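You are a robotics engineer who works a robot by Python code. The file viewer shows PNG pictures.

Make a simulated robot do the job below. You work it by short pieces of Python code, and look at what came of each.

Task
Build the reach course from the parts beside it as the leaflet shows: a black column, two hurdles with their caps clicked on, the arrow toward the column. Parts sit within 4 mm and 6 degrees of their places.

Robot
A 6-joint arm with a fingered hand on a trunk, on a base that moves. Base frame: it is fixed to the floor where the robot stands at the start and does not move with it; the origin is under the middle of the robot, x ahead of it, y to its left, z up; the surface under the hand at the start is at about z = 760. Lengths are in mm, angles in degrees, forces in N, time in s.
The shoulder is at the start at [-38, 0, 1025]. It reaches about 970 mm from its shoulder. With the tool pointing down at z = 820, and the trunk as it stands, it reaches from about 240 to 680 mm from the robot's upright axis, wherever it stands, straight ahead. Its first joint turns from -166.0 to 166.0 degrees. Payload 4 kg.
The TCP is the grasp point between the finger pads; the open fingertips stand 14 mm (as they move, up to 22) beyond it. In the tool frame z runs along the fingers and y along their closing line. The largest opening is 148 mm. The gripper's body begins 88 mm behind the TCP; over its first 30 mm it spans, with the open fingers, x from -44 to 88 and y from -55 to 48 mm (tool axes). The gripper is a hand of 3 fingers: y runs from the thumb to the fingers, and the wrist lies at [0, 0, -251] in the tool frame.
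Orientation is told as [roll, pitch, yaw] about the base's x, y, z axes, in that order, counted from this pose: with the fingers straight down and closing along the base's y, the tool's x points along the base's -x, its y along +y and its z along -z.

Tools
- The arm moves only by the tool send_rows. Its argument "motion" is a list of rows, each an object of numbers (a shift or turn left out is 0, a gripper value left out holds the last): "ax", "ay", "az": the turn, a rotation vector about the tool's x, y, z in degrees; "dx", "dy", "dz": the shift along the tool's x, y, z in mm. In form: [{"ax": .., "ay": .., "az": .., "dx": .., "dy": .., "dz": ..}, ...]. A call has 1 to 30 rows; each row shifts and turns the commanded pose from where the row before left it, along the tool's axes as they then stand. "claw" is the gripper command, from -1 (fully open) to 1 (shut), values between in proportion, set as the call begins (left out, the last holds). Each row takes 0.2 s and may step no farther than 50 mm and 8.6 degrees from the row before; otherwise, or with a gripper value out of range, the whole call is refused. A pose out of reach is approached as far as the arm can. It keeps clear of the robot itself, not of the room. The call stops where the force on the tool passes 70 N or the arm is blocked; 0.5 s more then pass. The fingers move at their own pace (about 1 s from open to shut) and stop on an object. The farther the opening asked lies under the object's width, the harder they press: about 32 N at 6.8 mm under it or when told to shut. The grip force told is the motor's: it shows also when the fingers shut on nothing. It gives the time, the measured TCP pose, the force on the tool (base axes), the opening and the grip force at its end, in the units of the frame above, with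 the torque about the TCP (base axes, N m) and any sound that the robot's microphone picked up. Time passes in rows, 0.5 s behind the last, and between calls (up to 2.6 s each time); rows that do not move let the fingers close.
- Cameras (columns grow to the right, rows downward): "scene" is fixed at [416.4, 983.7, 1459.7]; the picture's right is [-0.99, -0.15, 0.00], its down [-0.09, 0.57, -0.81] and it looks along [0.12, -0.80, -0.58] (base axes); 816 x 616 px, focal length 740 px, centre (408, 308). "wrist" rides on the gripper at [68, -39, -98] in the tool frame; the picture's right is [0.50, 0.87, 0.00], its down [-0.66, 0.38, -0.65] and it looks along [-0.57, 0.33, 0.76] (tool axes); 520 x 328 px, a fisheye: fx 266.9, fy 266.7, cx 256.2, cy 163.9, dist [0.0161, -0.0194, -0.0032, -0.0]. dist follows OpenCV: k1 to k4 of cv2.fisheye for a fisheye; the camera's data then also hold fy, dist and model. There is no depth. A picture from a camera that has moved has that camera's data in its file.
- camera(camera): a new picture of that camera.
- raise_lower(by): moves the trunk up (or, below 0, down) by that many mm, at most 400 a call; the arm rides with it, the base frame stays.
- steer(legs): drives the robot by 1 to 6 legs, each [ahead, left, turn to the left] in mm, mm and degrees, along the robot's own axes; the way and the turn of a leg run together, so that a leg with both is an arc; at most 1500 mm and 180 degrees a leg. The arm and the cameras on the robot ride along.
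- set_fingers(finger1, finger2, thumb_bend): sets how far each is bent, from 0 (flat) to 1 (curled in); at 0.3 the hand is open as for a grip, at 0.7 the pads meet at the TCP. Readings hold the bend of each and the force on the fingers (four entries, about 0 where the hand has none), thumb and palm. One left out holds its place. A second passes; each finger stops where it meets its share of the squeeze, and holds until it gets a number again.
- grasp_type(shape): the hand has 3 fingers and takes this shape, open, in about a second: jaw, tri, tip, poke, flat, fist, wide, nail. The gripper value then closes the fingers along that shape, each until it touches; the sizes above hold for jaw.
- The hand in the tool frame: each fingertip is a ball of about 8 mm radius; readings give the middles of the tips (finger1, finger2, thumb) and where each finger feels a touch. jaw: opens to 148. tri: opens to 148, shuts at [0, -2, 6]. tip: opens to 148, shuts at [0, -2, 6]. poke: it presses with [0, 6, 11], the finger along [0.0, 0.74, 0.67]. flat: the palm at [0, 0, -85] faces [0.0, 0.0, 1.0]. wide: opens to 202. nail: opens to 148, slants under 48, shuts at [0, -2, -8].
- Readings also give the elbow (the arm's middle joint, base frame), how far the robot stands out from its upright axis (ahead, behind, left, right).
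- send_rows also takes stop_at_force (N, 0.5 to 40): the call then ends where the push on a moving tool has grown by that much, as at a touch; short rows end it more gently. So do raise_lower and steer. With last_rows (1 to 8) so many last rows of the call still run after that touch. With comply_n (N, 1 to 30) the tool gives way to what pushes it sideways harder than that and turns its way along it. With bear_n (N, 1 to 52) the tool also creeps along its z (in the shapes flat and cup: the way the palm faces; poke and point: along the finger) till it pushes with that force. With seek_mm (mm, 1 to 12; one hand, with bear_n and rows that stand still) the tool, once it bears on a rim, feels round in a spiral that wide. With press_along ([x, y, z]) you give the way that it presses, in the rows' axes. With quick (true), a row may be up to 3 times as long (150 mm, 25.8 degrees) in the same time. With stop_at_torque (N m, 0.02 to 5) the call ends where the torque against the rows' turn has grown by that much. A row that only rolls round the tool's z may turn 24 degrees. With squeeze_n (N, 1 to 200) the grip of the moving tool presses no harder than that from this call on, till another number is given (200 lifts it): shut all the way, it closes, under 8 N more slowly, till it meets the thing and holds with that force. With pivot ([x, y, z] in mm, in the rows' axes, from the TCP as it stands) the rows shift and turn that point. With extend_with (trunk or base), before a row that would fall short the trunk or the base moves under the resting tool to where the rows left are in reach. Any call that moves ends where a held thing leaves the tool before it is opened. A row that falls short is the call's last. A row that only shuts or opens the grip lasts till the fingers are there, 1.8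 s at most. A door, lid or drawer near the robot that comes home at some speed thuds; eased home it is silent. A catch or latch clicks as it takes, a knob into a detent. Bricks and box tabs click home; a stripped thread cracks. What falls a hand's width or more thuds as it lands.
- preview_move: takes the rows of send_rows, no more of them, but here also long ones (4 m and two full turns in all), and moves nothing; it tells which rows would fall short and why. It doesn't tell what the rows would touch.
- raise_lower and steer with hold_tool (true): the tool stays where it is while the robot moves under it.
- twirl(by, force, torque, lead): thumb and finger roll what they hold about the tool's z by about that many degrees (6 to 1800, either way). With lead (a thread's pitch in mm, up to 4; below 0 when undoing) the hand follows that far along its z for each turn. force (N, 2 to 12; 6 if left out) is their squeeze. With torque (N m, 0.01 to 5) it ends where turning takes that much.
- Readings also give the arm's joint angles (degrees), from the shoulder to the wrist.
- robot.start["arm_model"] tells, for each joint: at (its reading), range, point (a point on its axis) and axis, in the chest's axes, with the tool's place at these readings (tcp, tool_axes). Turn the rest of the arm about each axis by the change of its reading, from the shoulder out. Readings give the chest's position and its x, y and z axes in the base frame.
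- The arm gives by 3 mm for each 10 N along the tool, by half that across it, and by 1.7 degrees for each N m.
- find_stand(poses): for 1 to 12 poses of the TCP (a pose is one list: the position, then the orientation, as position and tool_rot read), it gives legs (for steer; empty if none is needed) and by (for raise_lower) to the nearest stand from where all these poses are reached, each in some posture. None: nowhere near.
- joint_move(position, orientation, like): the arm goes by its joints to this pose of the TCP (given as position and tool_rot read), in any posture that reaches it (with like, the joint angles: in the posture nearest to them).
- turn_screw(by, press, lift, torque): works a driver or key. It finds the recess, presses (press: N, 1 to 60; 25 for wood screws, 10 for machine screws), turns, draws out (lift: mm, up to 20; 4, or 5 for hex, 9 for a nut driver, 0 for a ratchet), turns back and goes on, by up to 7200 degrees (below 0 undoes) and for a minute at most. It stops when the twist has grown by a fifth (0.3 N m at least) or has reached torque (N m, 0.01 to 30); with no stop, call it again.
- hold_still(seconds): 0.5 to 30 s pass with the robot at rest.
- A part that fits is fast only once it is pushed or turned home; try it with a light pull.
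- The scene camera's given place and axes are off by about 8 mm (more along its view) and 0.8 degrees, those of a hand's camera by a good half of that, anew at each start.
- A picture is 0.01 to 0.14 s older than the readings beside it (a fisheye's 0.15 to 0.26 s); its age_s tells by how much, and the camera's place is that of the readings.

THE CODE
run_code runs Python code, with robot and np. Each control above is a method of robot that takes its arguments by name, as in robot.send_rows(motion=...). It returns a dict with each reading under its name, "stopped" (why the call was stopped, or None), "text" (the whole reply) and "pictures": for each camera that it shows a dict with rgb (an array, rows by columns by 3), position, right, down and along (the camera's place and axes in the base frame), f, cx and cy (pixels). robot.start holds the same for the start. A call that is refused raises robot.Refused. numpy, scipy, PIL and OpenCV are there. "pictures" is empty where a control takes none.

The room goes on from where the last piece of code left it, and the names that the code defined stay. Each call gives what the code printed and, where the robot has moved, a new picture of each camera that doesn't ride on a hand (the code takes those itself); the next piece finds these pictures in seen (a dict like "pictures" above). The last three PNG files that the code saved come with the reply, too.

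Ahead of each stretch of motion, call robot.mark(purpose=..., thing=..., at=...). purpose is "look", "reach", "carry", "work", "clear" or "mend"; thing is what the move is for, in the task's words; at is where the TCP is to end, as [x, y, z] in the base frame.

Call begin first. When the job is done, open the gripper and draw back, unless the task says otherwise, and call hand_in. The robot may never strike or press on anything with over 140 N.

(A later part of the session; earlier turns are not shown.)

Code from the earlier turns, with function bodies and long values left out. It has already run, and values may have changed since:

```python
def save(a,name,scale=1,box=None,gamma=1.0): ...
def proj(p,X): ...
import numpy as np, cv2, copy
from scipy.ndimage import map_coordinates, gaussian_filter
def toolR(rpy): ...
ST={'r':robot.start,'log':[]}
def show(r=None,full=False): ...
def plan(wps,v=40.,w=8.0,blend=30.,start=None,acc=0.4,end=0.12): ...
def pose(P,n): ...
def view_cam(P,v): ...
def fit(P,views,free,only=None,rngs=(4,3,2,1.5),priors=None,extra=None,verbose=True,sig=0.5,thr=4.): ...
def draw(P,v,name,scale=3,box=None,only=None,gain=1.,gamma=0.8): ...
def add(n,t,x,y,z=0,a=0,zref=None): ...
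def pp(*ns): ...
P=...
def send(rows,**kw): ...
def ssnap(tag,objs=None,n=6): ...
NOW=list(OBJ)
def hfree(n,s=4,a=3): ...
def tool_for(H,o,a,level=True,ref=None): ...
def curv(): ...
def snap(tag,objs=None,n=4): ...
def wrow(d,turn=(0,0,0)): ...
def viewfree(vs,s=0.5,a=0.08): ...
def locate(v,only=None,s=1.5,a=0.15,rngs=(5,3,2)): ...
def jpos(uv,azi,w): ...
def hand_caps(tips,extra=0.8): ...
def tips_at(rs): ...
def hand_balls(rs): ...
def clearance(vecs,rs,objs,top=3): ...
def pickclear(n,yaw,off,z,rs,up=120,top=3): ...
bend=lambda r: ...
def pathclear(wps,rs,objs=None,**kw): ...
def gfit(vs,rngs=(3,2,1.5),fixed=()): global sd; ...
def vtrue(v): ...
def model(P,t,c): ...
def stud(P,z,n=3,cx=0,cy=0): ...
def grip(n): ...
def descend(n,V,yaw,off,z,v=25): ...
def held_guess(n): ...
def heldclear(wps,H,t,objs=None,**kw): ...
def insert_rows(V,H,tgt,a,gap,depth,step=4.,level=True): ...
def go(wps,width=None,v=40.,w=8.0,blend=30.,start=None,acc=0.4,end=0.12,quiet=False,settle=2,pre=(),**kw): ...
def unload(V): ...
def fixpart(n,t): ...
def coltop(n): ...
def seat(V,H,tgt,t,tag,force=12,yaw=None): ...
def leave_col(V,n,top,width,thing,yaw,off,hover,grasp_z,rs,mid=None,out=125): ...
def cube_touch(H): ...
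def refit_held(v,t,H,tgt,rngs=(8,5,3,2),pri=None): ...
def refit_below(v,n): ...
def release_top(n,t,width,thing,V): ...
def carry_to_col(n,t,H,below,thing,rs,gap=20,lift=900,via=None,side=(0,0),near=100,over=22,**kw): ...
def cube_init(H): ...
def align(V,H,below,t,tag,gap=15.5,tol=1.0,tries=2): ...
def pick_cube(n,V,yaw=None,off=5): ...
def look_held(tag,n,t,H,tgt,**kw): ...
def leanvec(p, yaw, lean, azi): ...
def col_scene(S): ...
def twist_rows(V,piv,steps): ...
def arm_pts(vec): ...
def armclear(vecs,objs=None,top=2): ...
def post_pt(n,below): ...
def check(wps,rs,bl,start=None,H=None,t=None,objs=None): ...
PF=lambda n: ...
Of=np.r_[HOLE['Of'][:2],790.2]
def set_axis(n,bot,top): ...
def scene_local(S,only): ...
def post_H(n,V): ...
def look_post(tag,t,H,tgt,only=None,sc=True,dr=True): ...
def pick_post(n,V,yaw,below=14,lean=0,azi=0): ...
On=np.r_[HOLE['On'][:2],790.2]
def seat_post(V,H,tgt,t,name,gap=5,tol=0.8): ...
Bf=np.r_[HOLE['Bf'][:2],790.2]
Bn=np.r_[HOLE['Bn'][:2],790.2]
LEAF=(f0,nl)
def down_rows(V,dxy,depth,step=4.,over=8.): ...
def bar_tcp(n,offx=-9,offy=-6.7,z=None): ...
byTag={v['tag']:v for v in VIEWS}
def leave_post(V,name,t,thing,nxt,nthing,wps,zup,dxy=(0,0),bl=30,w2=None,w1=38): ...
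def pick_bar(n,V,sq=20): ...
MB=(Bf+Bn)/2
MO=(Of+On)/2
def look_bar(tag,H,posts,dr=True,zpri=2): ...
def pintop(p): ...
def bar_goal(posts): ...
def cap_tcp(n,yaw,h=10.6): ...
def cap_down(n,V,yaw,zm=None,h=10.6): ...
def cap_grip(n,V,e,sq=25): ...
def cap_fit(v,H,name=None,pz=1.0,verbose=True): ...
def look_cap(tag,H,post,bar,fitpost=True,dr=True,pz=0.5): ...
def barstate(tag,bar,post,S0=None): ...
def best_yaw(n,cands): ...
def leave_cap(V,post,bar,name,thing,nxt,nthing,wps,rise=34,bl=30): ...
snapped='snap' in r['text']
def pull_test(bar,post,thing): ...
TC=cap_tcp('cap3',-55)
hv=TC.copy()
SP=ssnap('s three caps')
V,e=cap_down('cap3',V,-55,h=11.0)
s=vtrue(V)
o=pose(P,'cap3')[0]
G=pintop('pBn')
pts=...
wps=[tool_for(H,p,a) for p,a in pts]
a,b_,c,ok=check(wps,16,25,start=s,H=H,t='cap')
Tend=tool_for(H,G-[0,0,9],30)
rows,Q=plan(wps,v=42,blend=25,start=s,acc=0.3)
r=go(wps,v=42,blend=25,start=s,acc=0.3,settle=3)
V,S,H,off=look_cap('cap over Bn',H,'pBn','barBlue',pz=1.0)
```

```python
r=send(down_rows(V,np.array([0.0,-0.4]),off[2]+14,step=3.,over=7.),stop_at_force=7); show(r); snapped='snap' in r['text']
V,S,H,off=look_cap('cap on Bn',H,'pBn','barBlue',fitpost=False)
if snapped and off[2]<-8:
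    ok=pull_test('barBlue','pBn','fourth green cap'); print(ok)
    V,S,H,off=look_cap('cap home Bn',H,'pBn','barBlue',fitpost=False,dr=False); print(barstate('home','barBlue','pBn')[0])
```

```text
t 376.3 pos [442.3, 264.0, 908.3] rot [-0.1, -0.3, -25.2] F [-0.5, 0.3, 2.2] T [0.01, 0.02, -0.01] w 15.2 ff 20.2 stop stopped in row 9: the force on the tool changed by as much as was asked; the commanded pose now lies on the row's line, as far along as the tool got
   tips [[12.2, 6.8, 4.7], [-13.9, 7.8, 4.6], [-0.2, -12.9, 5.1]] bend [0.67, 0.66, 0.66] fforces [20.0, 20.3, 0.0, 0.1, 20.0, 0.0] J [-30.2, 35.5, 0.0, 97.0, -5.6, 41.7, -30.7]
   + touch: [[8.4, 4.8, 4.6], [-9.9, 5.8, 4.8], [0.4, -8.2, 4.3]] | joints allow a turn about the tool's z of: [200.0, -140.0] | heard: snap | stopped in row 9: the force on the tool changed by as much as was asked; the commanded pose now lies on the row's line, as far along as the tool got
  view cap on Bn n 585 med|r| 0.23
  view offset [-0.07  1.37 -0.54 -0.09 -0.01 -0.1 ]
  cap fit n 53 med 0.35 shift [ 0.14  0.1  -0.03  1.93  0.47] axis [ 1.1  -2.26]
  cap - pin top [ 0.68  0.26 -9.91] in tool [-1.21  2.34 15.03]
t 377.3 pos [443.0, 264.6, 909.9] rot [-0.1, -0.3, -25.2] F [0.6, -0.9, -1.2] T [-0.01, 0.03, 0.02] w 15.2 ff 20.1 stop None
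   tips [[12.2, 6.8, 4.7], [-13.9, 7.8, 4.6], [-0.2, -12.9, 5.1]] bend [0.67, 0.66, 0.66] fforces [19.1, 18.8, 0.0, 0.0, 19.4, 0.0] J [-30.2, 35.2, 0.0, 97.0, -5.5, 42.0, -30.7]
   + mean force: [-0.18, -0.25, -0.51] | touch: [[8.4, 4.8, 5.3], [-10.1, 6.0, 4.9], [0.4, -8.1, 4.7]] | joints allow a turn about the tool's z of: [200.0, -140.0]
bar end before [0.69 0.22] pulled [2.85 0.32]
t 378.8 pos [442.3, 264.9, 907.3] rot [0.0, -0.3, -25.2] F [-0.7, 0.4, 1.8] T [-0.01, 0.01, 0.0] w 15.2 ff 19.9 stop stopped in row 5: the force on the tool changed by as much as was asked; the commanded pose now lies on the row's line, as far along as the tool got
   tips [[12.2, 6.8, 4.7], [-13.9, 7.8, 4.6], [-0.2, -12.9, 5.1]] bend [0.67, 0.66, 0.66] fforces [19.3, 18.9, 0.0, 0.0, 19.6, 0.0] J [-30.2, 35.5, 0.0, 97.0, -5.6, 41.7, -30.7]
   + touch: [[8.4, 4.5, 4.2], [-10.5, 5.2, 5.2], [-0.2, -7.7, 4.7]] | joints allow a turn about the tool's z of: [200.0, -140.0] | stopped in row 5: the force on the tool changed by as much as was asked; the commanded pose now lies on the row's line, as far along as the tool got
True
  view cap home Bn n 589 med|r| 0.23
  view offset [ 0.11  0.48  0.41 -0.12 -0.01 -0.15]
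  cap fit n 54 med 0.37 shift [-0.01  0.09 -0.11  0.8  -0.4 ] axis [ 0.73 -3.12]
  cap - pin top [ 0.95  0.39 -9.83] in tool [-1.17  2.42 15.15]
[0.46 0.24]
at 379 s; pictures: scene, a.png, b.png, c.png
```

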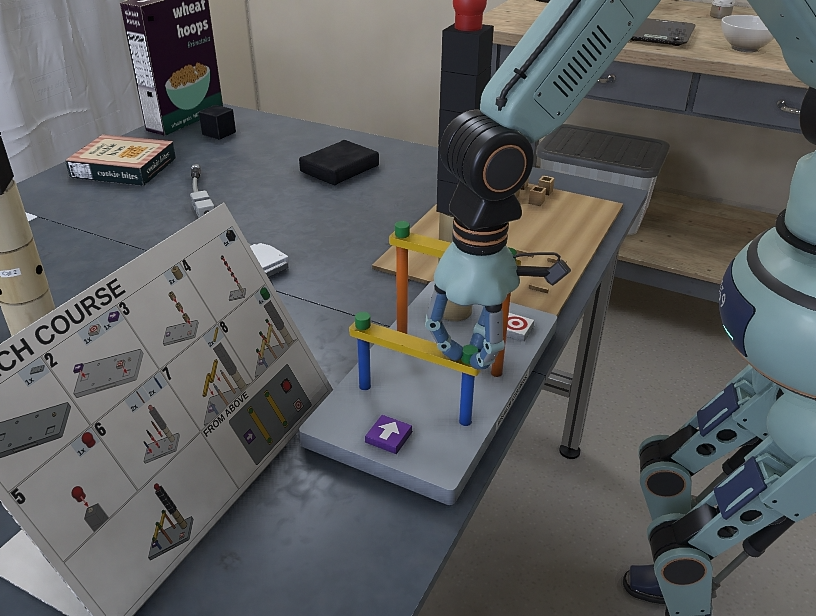

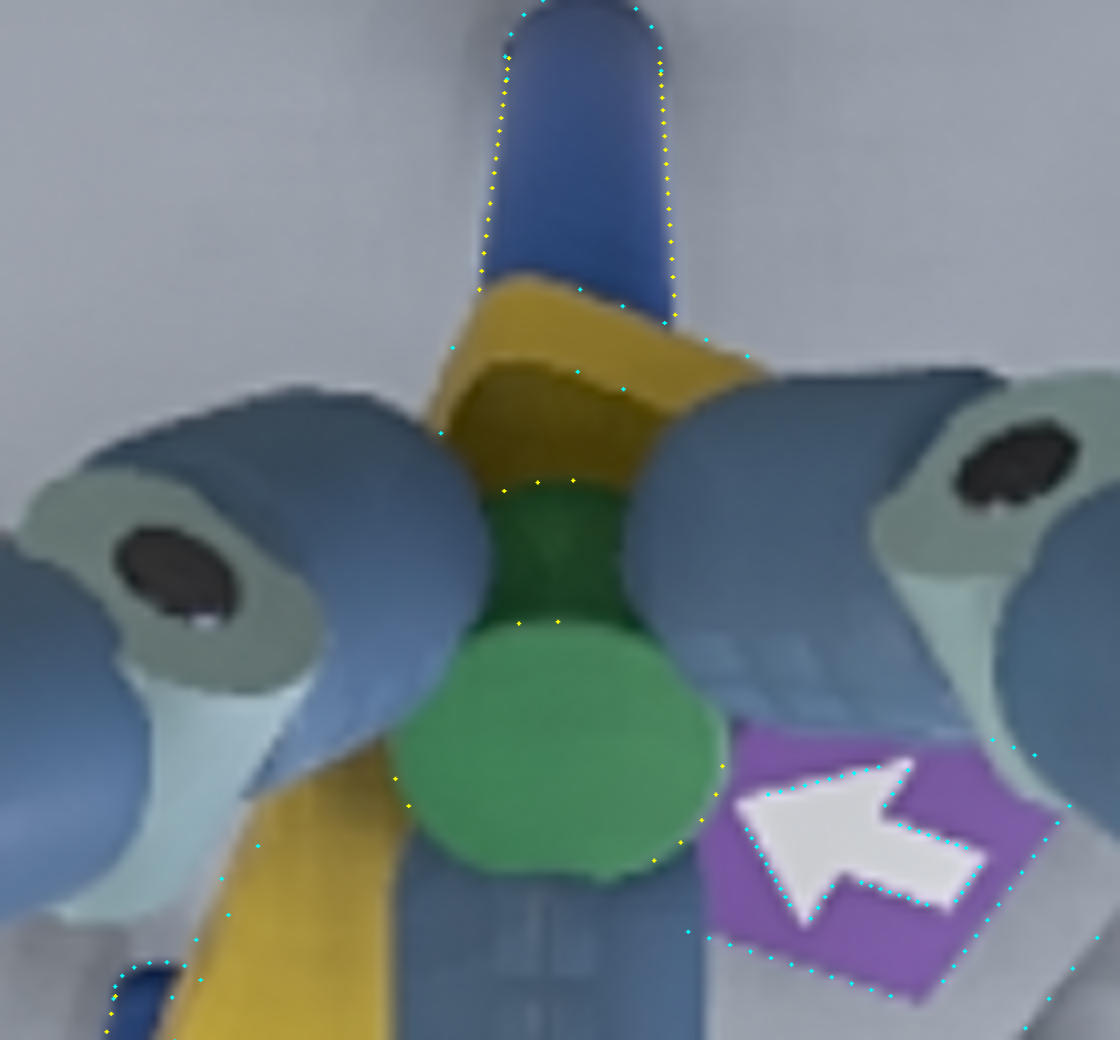

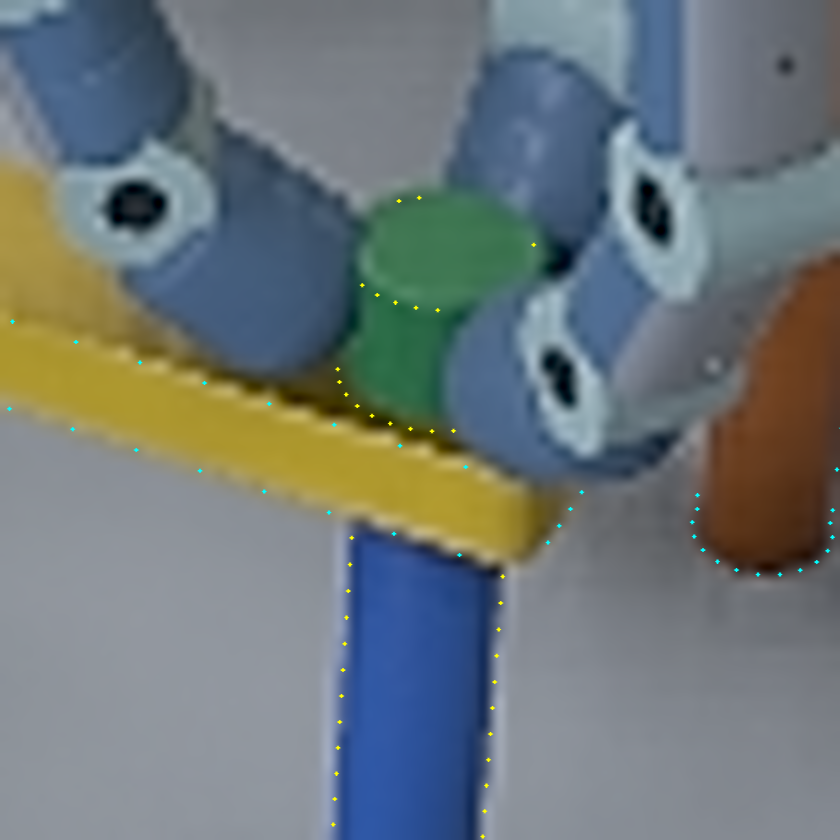

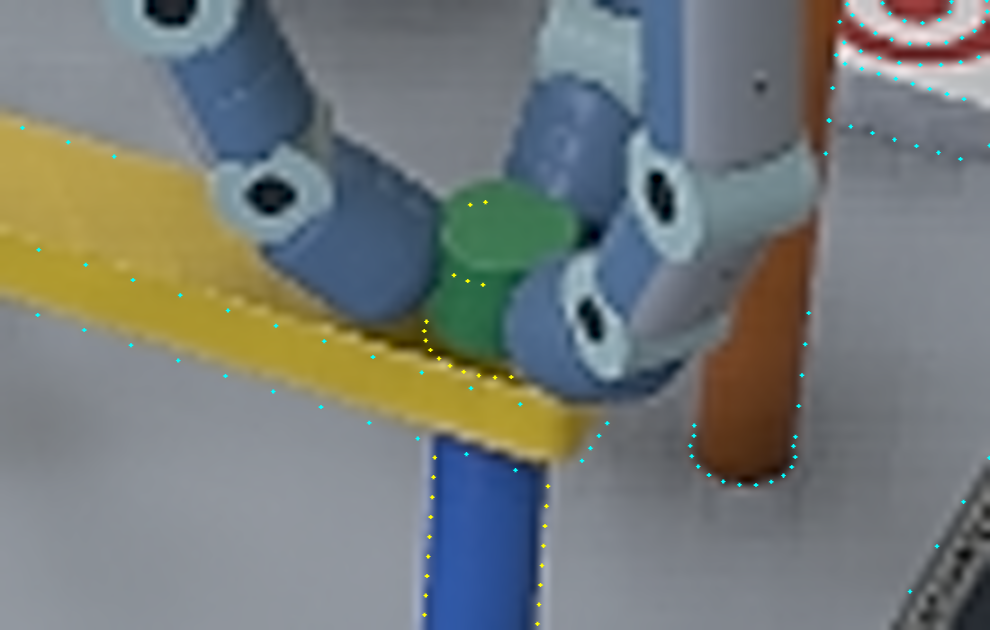

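```python
t=pintop('pBn'); add('kBn','cap',t[0],t[1],t[2]-9.1,0.); P['kBn.rx']=P['kBn.ry']=0.; NOW.append('kBn')
s=vtrue(V); s1=s.copy(); s1[2]+=1.5; up=s.copy(); up[2]+=42; up[:2]+=0.7*(t[:2]-s[:2])
w1=[up,[415,300,985,-25]]; w2=[[330,305,1060,-25]]
a,b_,c,ok=check(w1,27,12,start=s1,objs=[k for k in NOW if k!='barBlue']); assert ok and a[0][0]>3
a,b_,c,ok=check(w2,82,10,start=np.array([415,300,985,0,0,-25.])); assert ok and a[0][0]>20
robot.mark(purpose='clear',thing='fourth green cap and the finished course',at=[330,305,1060])
r=go(w1,width=38,v=25,blend=12,start=s1,pre=[{},wrow([0,0,1.5])],settle=0,squeeze_n=200,end=0.7); assert not r['stopped']
r=go(w2,v=30,acc=0.7,claw=-1,settle=3)
V=snap('final'); locate(V,s=2.5); draw(P,V,'a.png',3)
SF=ssnap('s final',n=10); save(SF['rgb'],'b.png',2.4,box=(280,0,600,520),gamma=0.85); draw(P,SF,'c.png',2.4,box=(280,0,600,520))
```

```text
hand [(6.6, 'f2', 'kBn'), (14.0, 'f2', 'pBn'), (31.1, 'th', 'barOr')] | arm [(156.9, 'c8'), (160.5, 'kOn')] | held None | every row is in reach
hand [(45.2, 'th', 'barOr'), (53.2, 'th', 'kOn'), (59.1, 'th', 'pOn')] | arm [(206.7, 'c8'), (212.2, 'knobT')] | held None | every row is in reach
t 381.5 pos [415.2, 299.5, 985.0] rot [0.1, 0.3, -24.6] F [0.2, 1.0, 0.6] T [0.0, 0.0, -0.01] w 39.0 ff 0.0 stop None
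   tips [[23.9, 12.5, 5.4], [-23.0, 13.5, 6.4], [0.1, -27.8, 6.0]] bend [0.6, 0.6, 0.59] fforces [0.1, 0.0, 0.0, 0.0, 0.1, 0.0] J [-35.4, 28.0, 0.0, 96.1, -4.8, 50.4, -27.0]
   + joints allow a turn about the tool's z of: [200.0, -140.0]
   est [415.39 299.63 984.86   0.08   0.29 -24.58] err [ 0.39 -0.37 -0.14  0.08  0.29  0.42] rows 6
t 383.4 pos [328.4, 304.9, 1058.5] rot [-0.1, -0.3, -25.1] F [0.1, 0.1, 0.5] T [0.01, -0.01, 0.01] w 146.8 ff 0.0 stop None
   tips [[71.2, 40.6, 6.0], [-69.9, 40.9, 6.1], [-0.1, -82.4, 4.6]] bend [0.3, 0.3, 0.31] fforces [0.0, 0.0, 0.1, 0.1, 0.0, 0.0] J [-43.2, 14.3, 0.0, 105.8, -6.2, 55.1, -18.3]
   + mean force: [-0.56, 0.31, 0.05] | joints allow a turn about the tool's z of: [190.0, -150.0]
   est [ 328.57  305.56 1057.93   -0.15   -0.23  -25.08] err [-1.43  0.56 -2.07 -0.15 -0.23 -0.08] rows 6
  view final n 742 med|r| 0.17
  view offset [-0.15  0.23  0.62 -0.09 -0.16 -0.13]
at 383 s; pictures: scene, a.png, b.png, c.png
```

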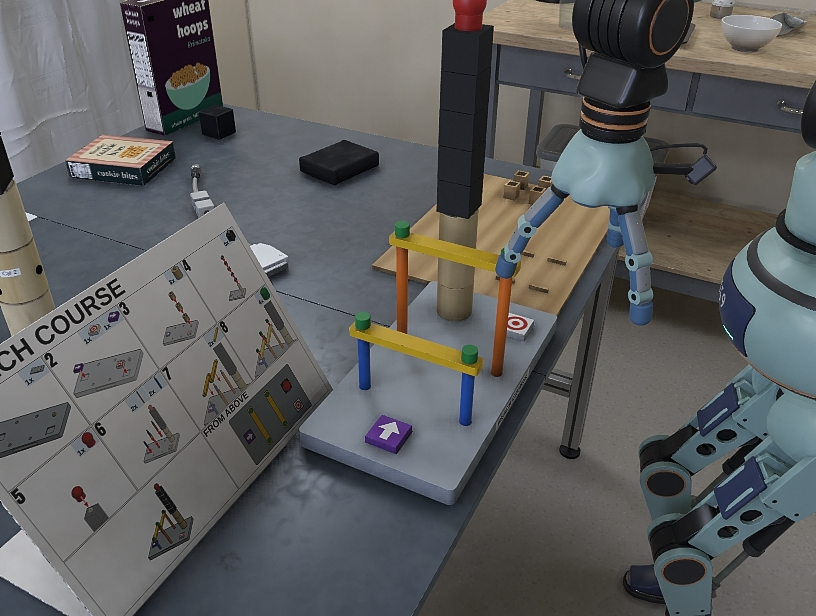

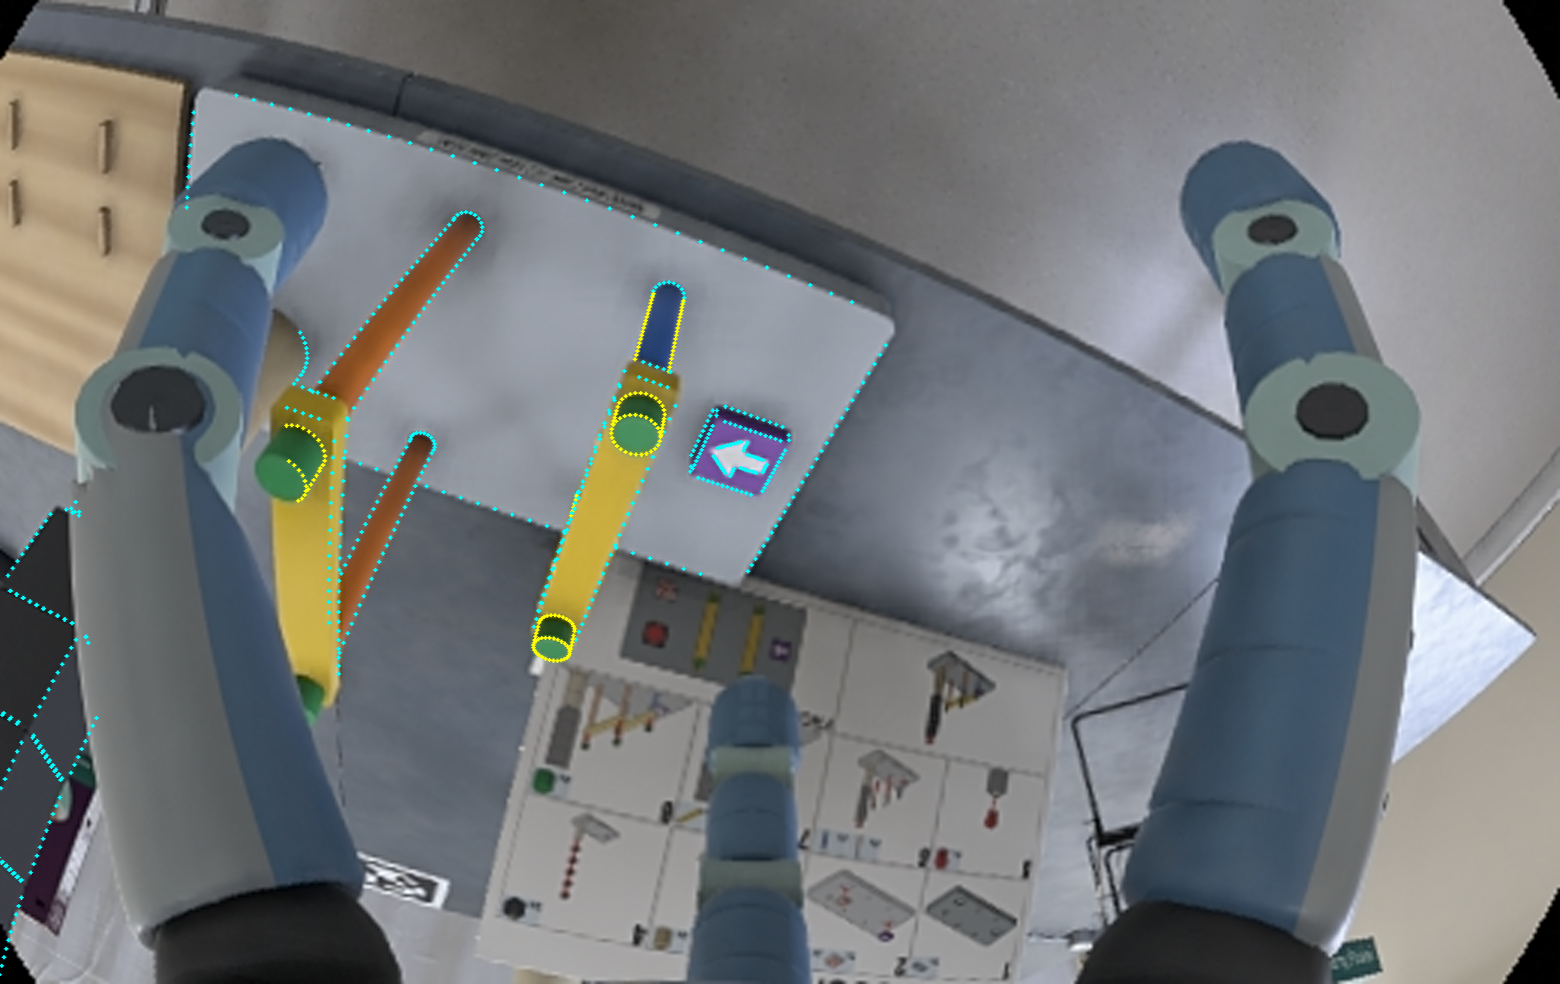

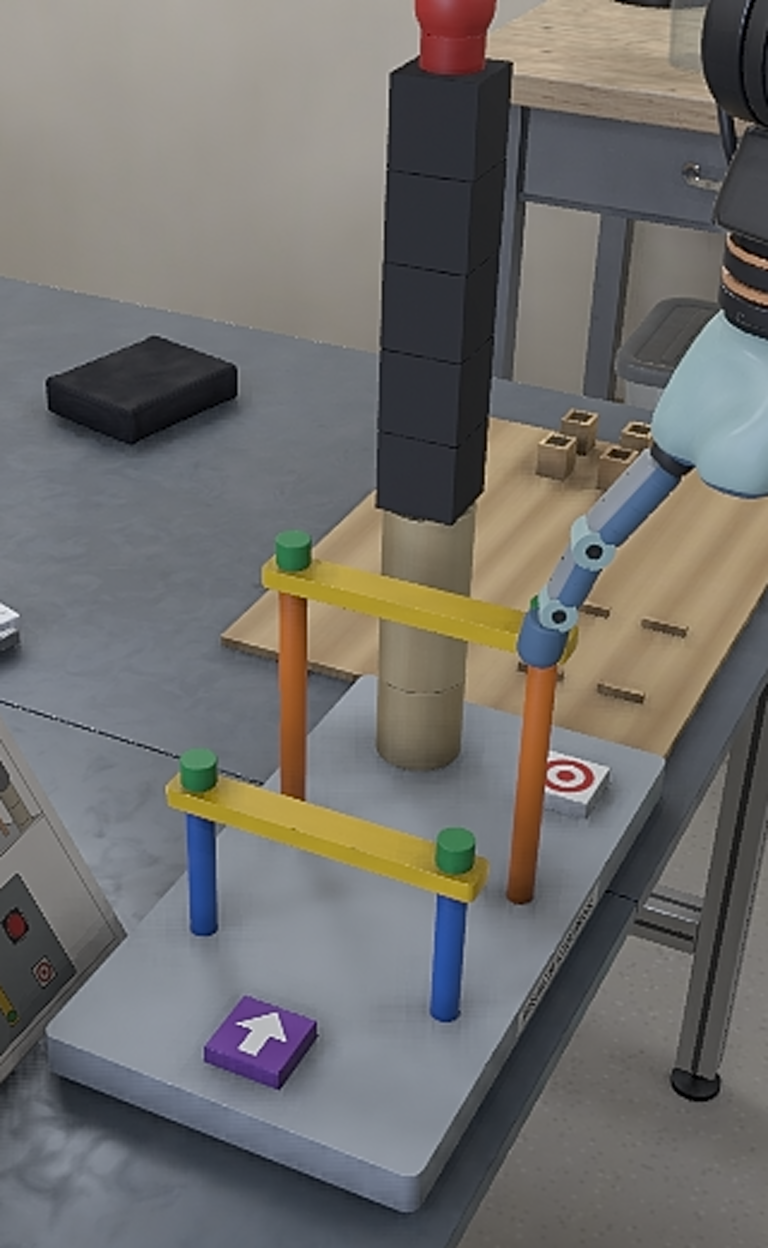

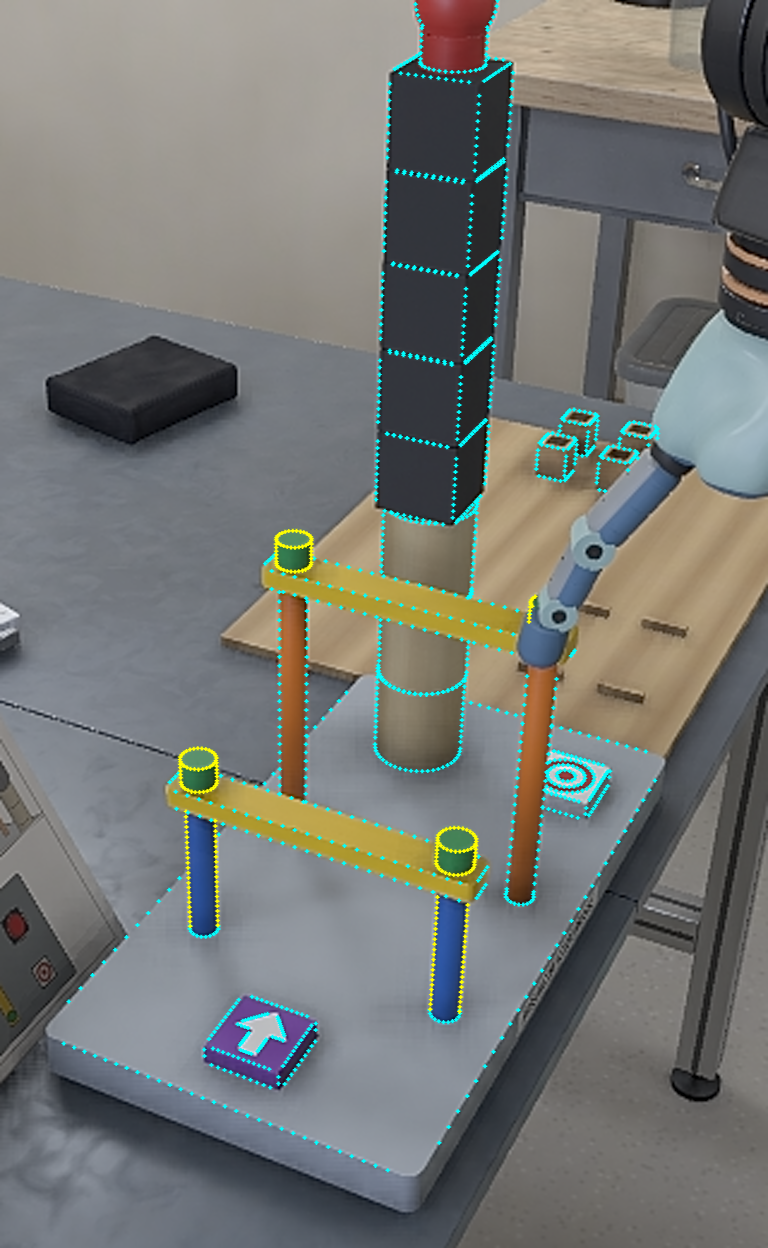

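```python
for n,h in (('pOf',Of),('pOn',On),('pBf',Bf),('pBn',Bn)):
    fit(P,[V,SF],{n+'.rx':1,n+'.ry':1},only=[n],rngs=(2,1.5),verbose=False); print(n,'tilt',round(P[n+'.rx'],2),round(P[n+'.ry'],2))
for n,h in (('kOf',Of),('kOn',On),('kBf',Bf),('kBn',Bn)):
    fit(P,[V,SF],{n+'.x':1,n+'.y':1,n+'.z':1},only=[n],rngs=(2,1.5),verbose=False); print(n,(pose(P,n)[0]-[h[0],h[1],0]).round(1))
for n,m in (('barOr',MO),('barBlue',MB)):
    fit(P,[V,SF],hfree(n,1,1),only=[n],rngs=(2,1.5),verbose=False); print(n,(pose(P,n)[0]-[m[0],m[1],0]).round(1),round(P[n+'.a']-161.62,2),round(P[n+'.rx'],1),round(P[n+'.ry'],1))
print('column shift since it was built',col_scene(SF).round(2))
for n in ['c%d'%i for i in range(1,9)]+['knobT','target2','arrow2']: pp(n)
A0=np.asarray(byTag['S0']['rgb'],np.float32); A1=np.asarray(SF['rgb'],np.float32); A1=A1*np.median(A0)/np.median(A1)
D=gaussian_filter(np.abs(A0-A1).max(2),1); save(np.dstack([D*4]*3),'a.png',1.3)
# leaflet, rectified from the scene picture
f0,nl=LEAF; u=np.array([760-639,576-201,0.]); u/=np.linalg.norm(u); w=np.cross(nl,u); w*=np.sign(w[2]); cs=view_cam(P,SF)
aa,bb=np.meshgrid(np.linspace(420,-10,1290),np.linspace(310,-5,945)); X=f0+aa[...,None]*u+bb[...,None]*w; uv=proj(cs,X.reshape(-1,3)).reshape(945,1290,2).astype(np.float32)
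save(cv2.remap(np.asarray(SF['rgb'],np.float32),uv[...,0],uv[...,1],cv2.INTER_CUBIC),'b.png',1,gamma=0.8)
```

```text
pOf tilt -0.11 -0.06
pOn tilt -0.03 -0.21
pBf tilt -0.26 -0.28
pBn tilt 0.15 0.11
kOf [ -0.3   0.2 973.8]
kOn [ -0.5   0.1 973.5]
kBf [ -0.1  -0.1 893.8]
kBn [  0.3  -0.  893.7]
barOr [ -0.5   0.2 961.2] 0.24 0.1 0.0
barBlue [ -0.2   0.2 881.1] -0.02 -0.4 0.0
column shift since it was built [-0.39  0.49  0.34  0.27  0.21  0.24  0.27  0.19]
  c1         [483.63  20.81 790.71] yaw -17.96 tilt 0.00 0.00
  c2         [482.94  21.43 850.7 ] yaw -18.92 tilt 0.00 0.00
  c3         [483.38  21.29 910.9 ] yaw -19.10 tilt 0.00 0.00
  c4         [483.49  21.56 971.05] yaw -18.10 tilt 0.00 0.00
  c5         [ 483.71   21.3  1020.54] yaw -17.96 tilt 0.00 0.00
  c6         [ 483.85   20.79 1070.85] yaw -18.03 tilt 0.00 0.00
  c7         [ 483.55   20.54 1120.87] yaw -18.07 tilt 0.00 0.00
  c8         [ 483.62   20.13 1171.29] yaw -16.95 tilt 0.00 0.00
  knobT      [ 483.52   20.15 1222.23] yaw -8.19 tilt 0.00 0.00
  target2    [386.59  53.44 786.07] yaw -18.83 tilt -0.39 0.22
  arrow2     [537.52 309.1  786.36] yaw 162.33 tilt 0.00 0.00
at 383 s; pictures: a.png, b.png
```

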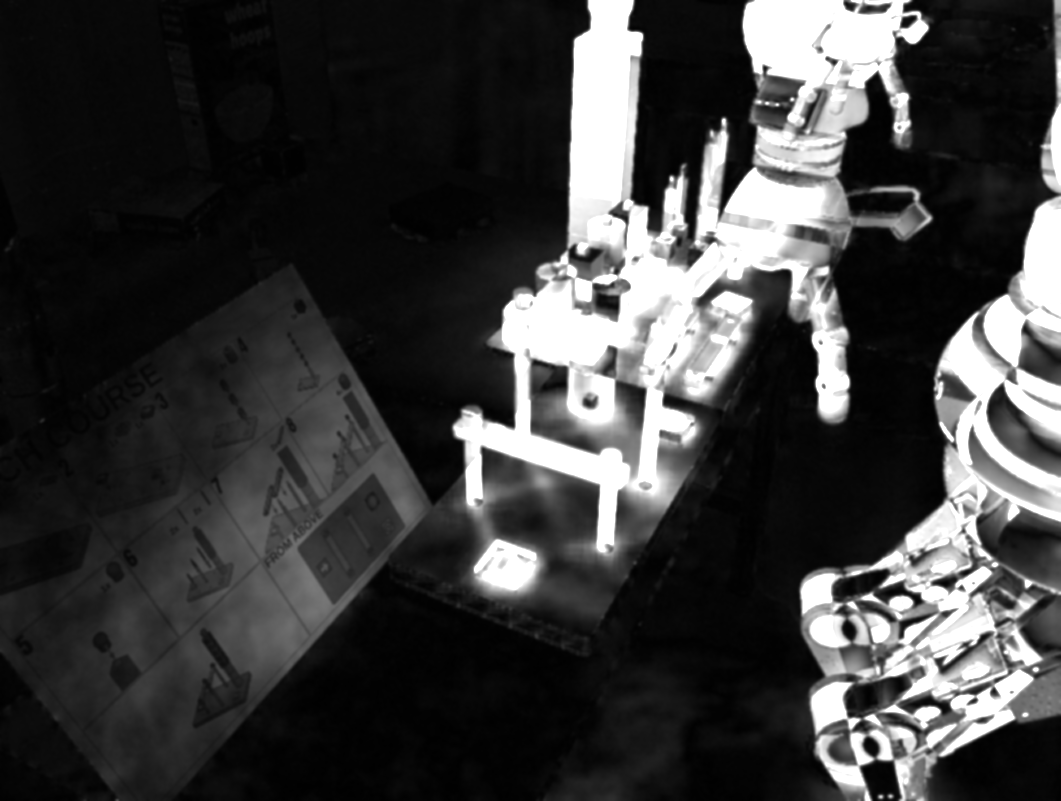

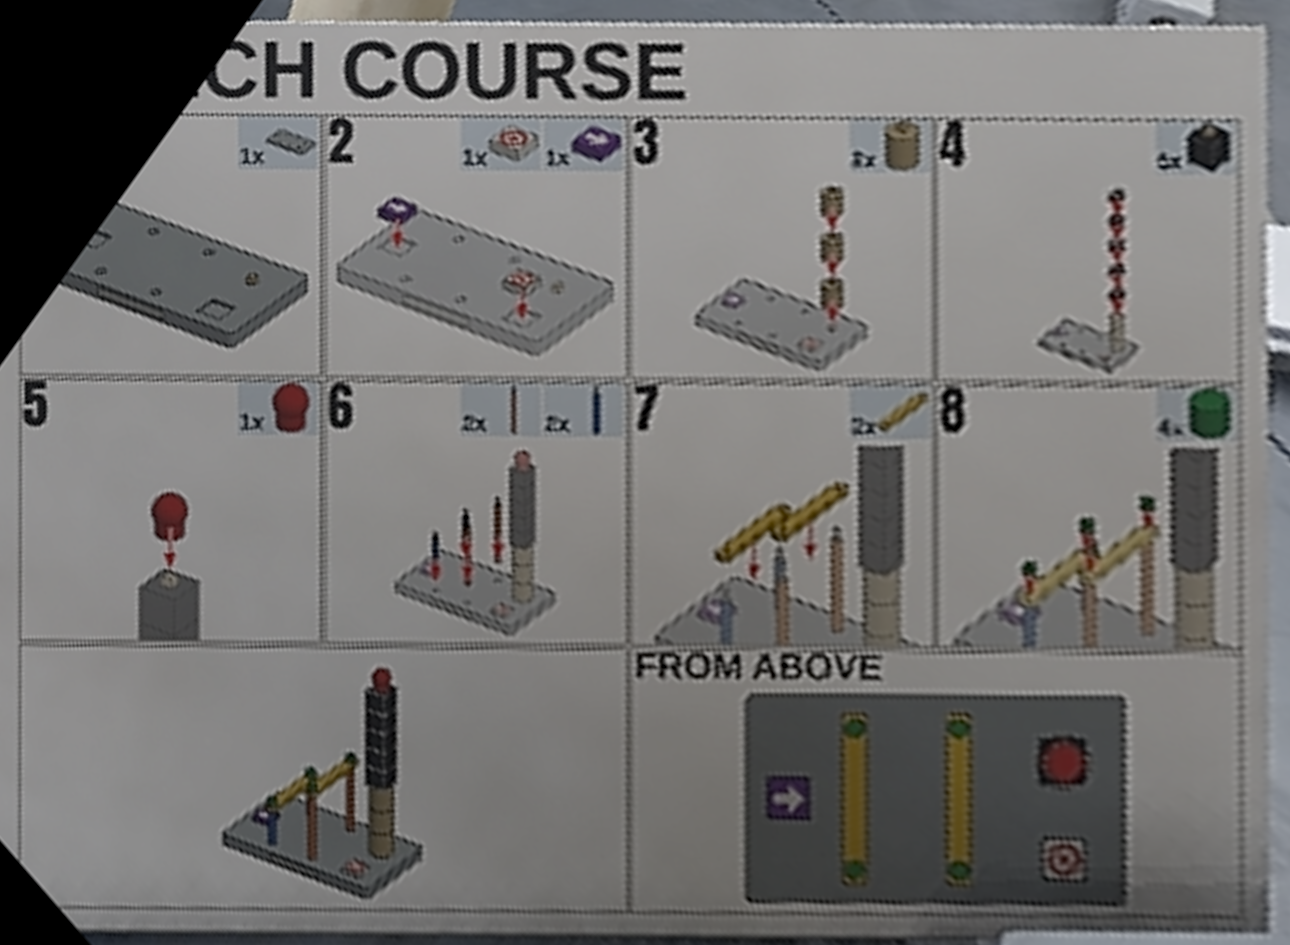

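Request:
hand_in()

```text
Handed in.
```

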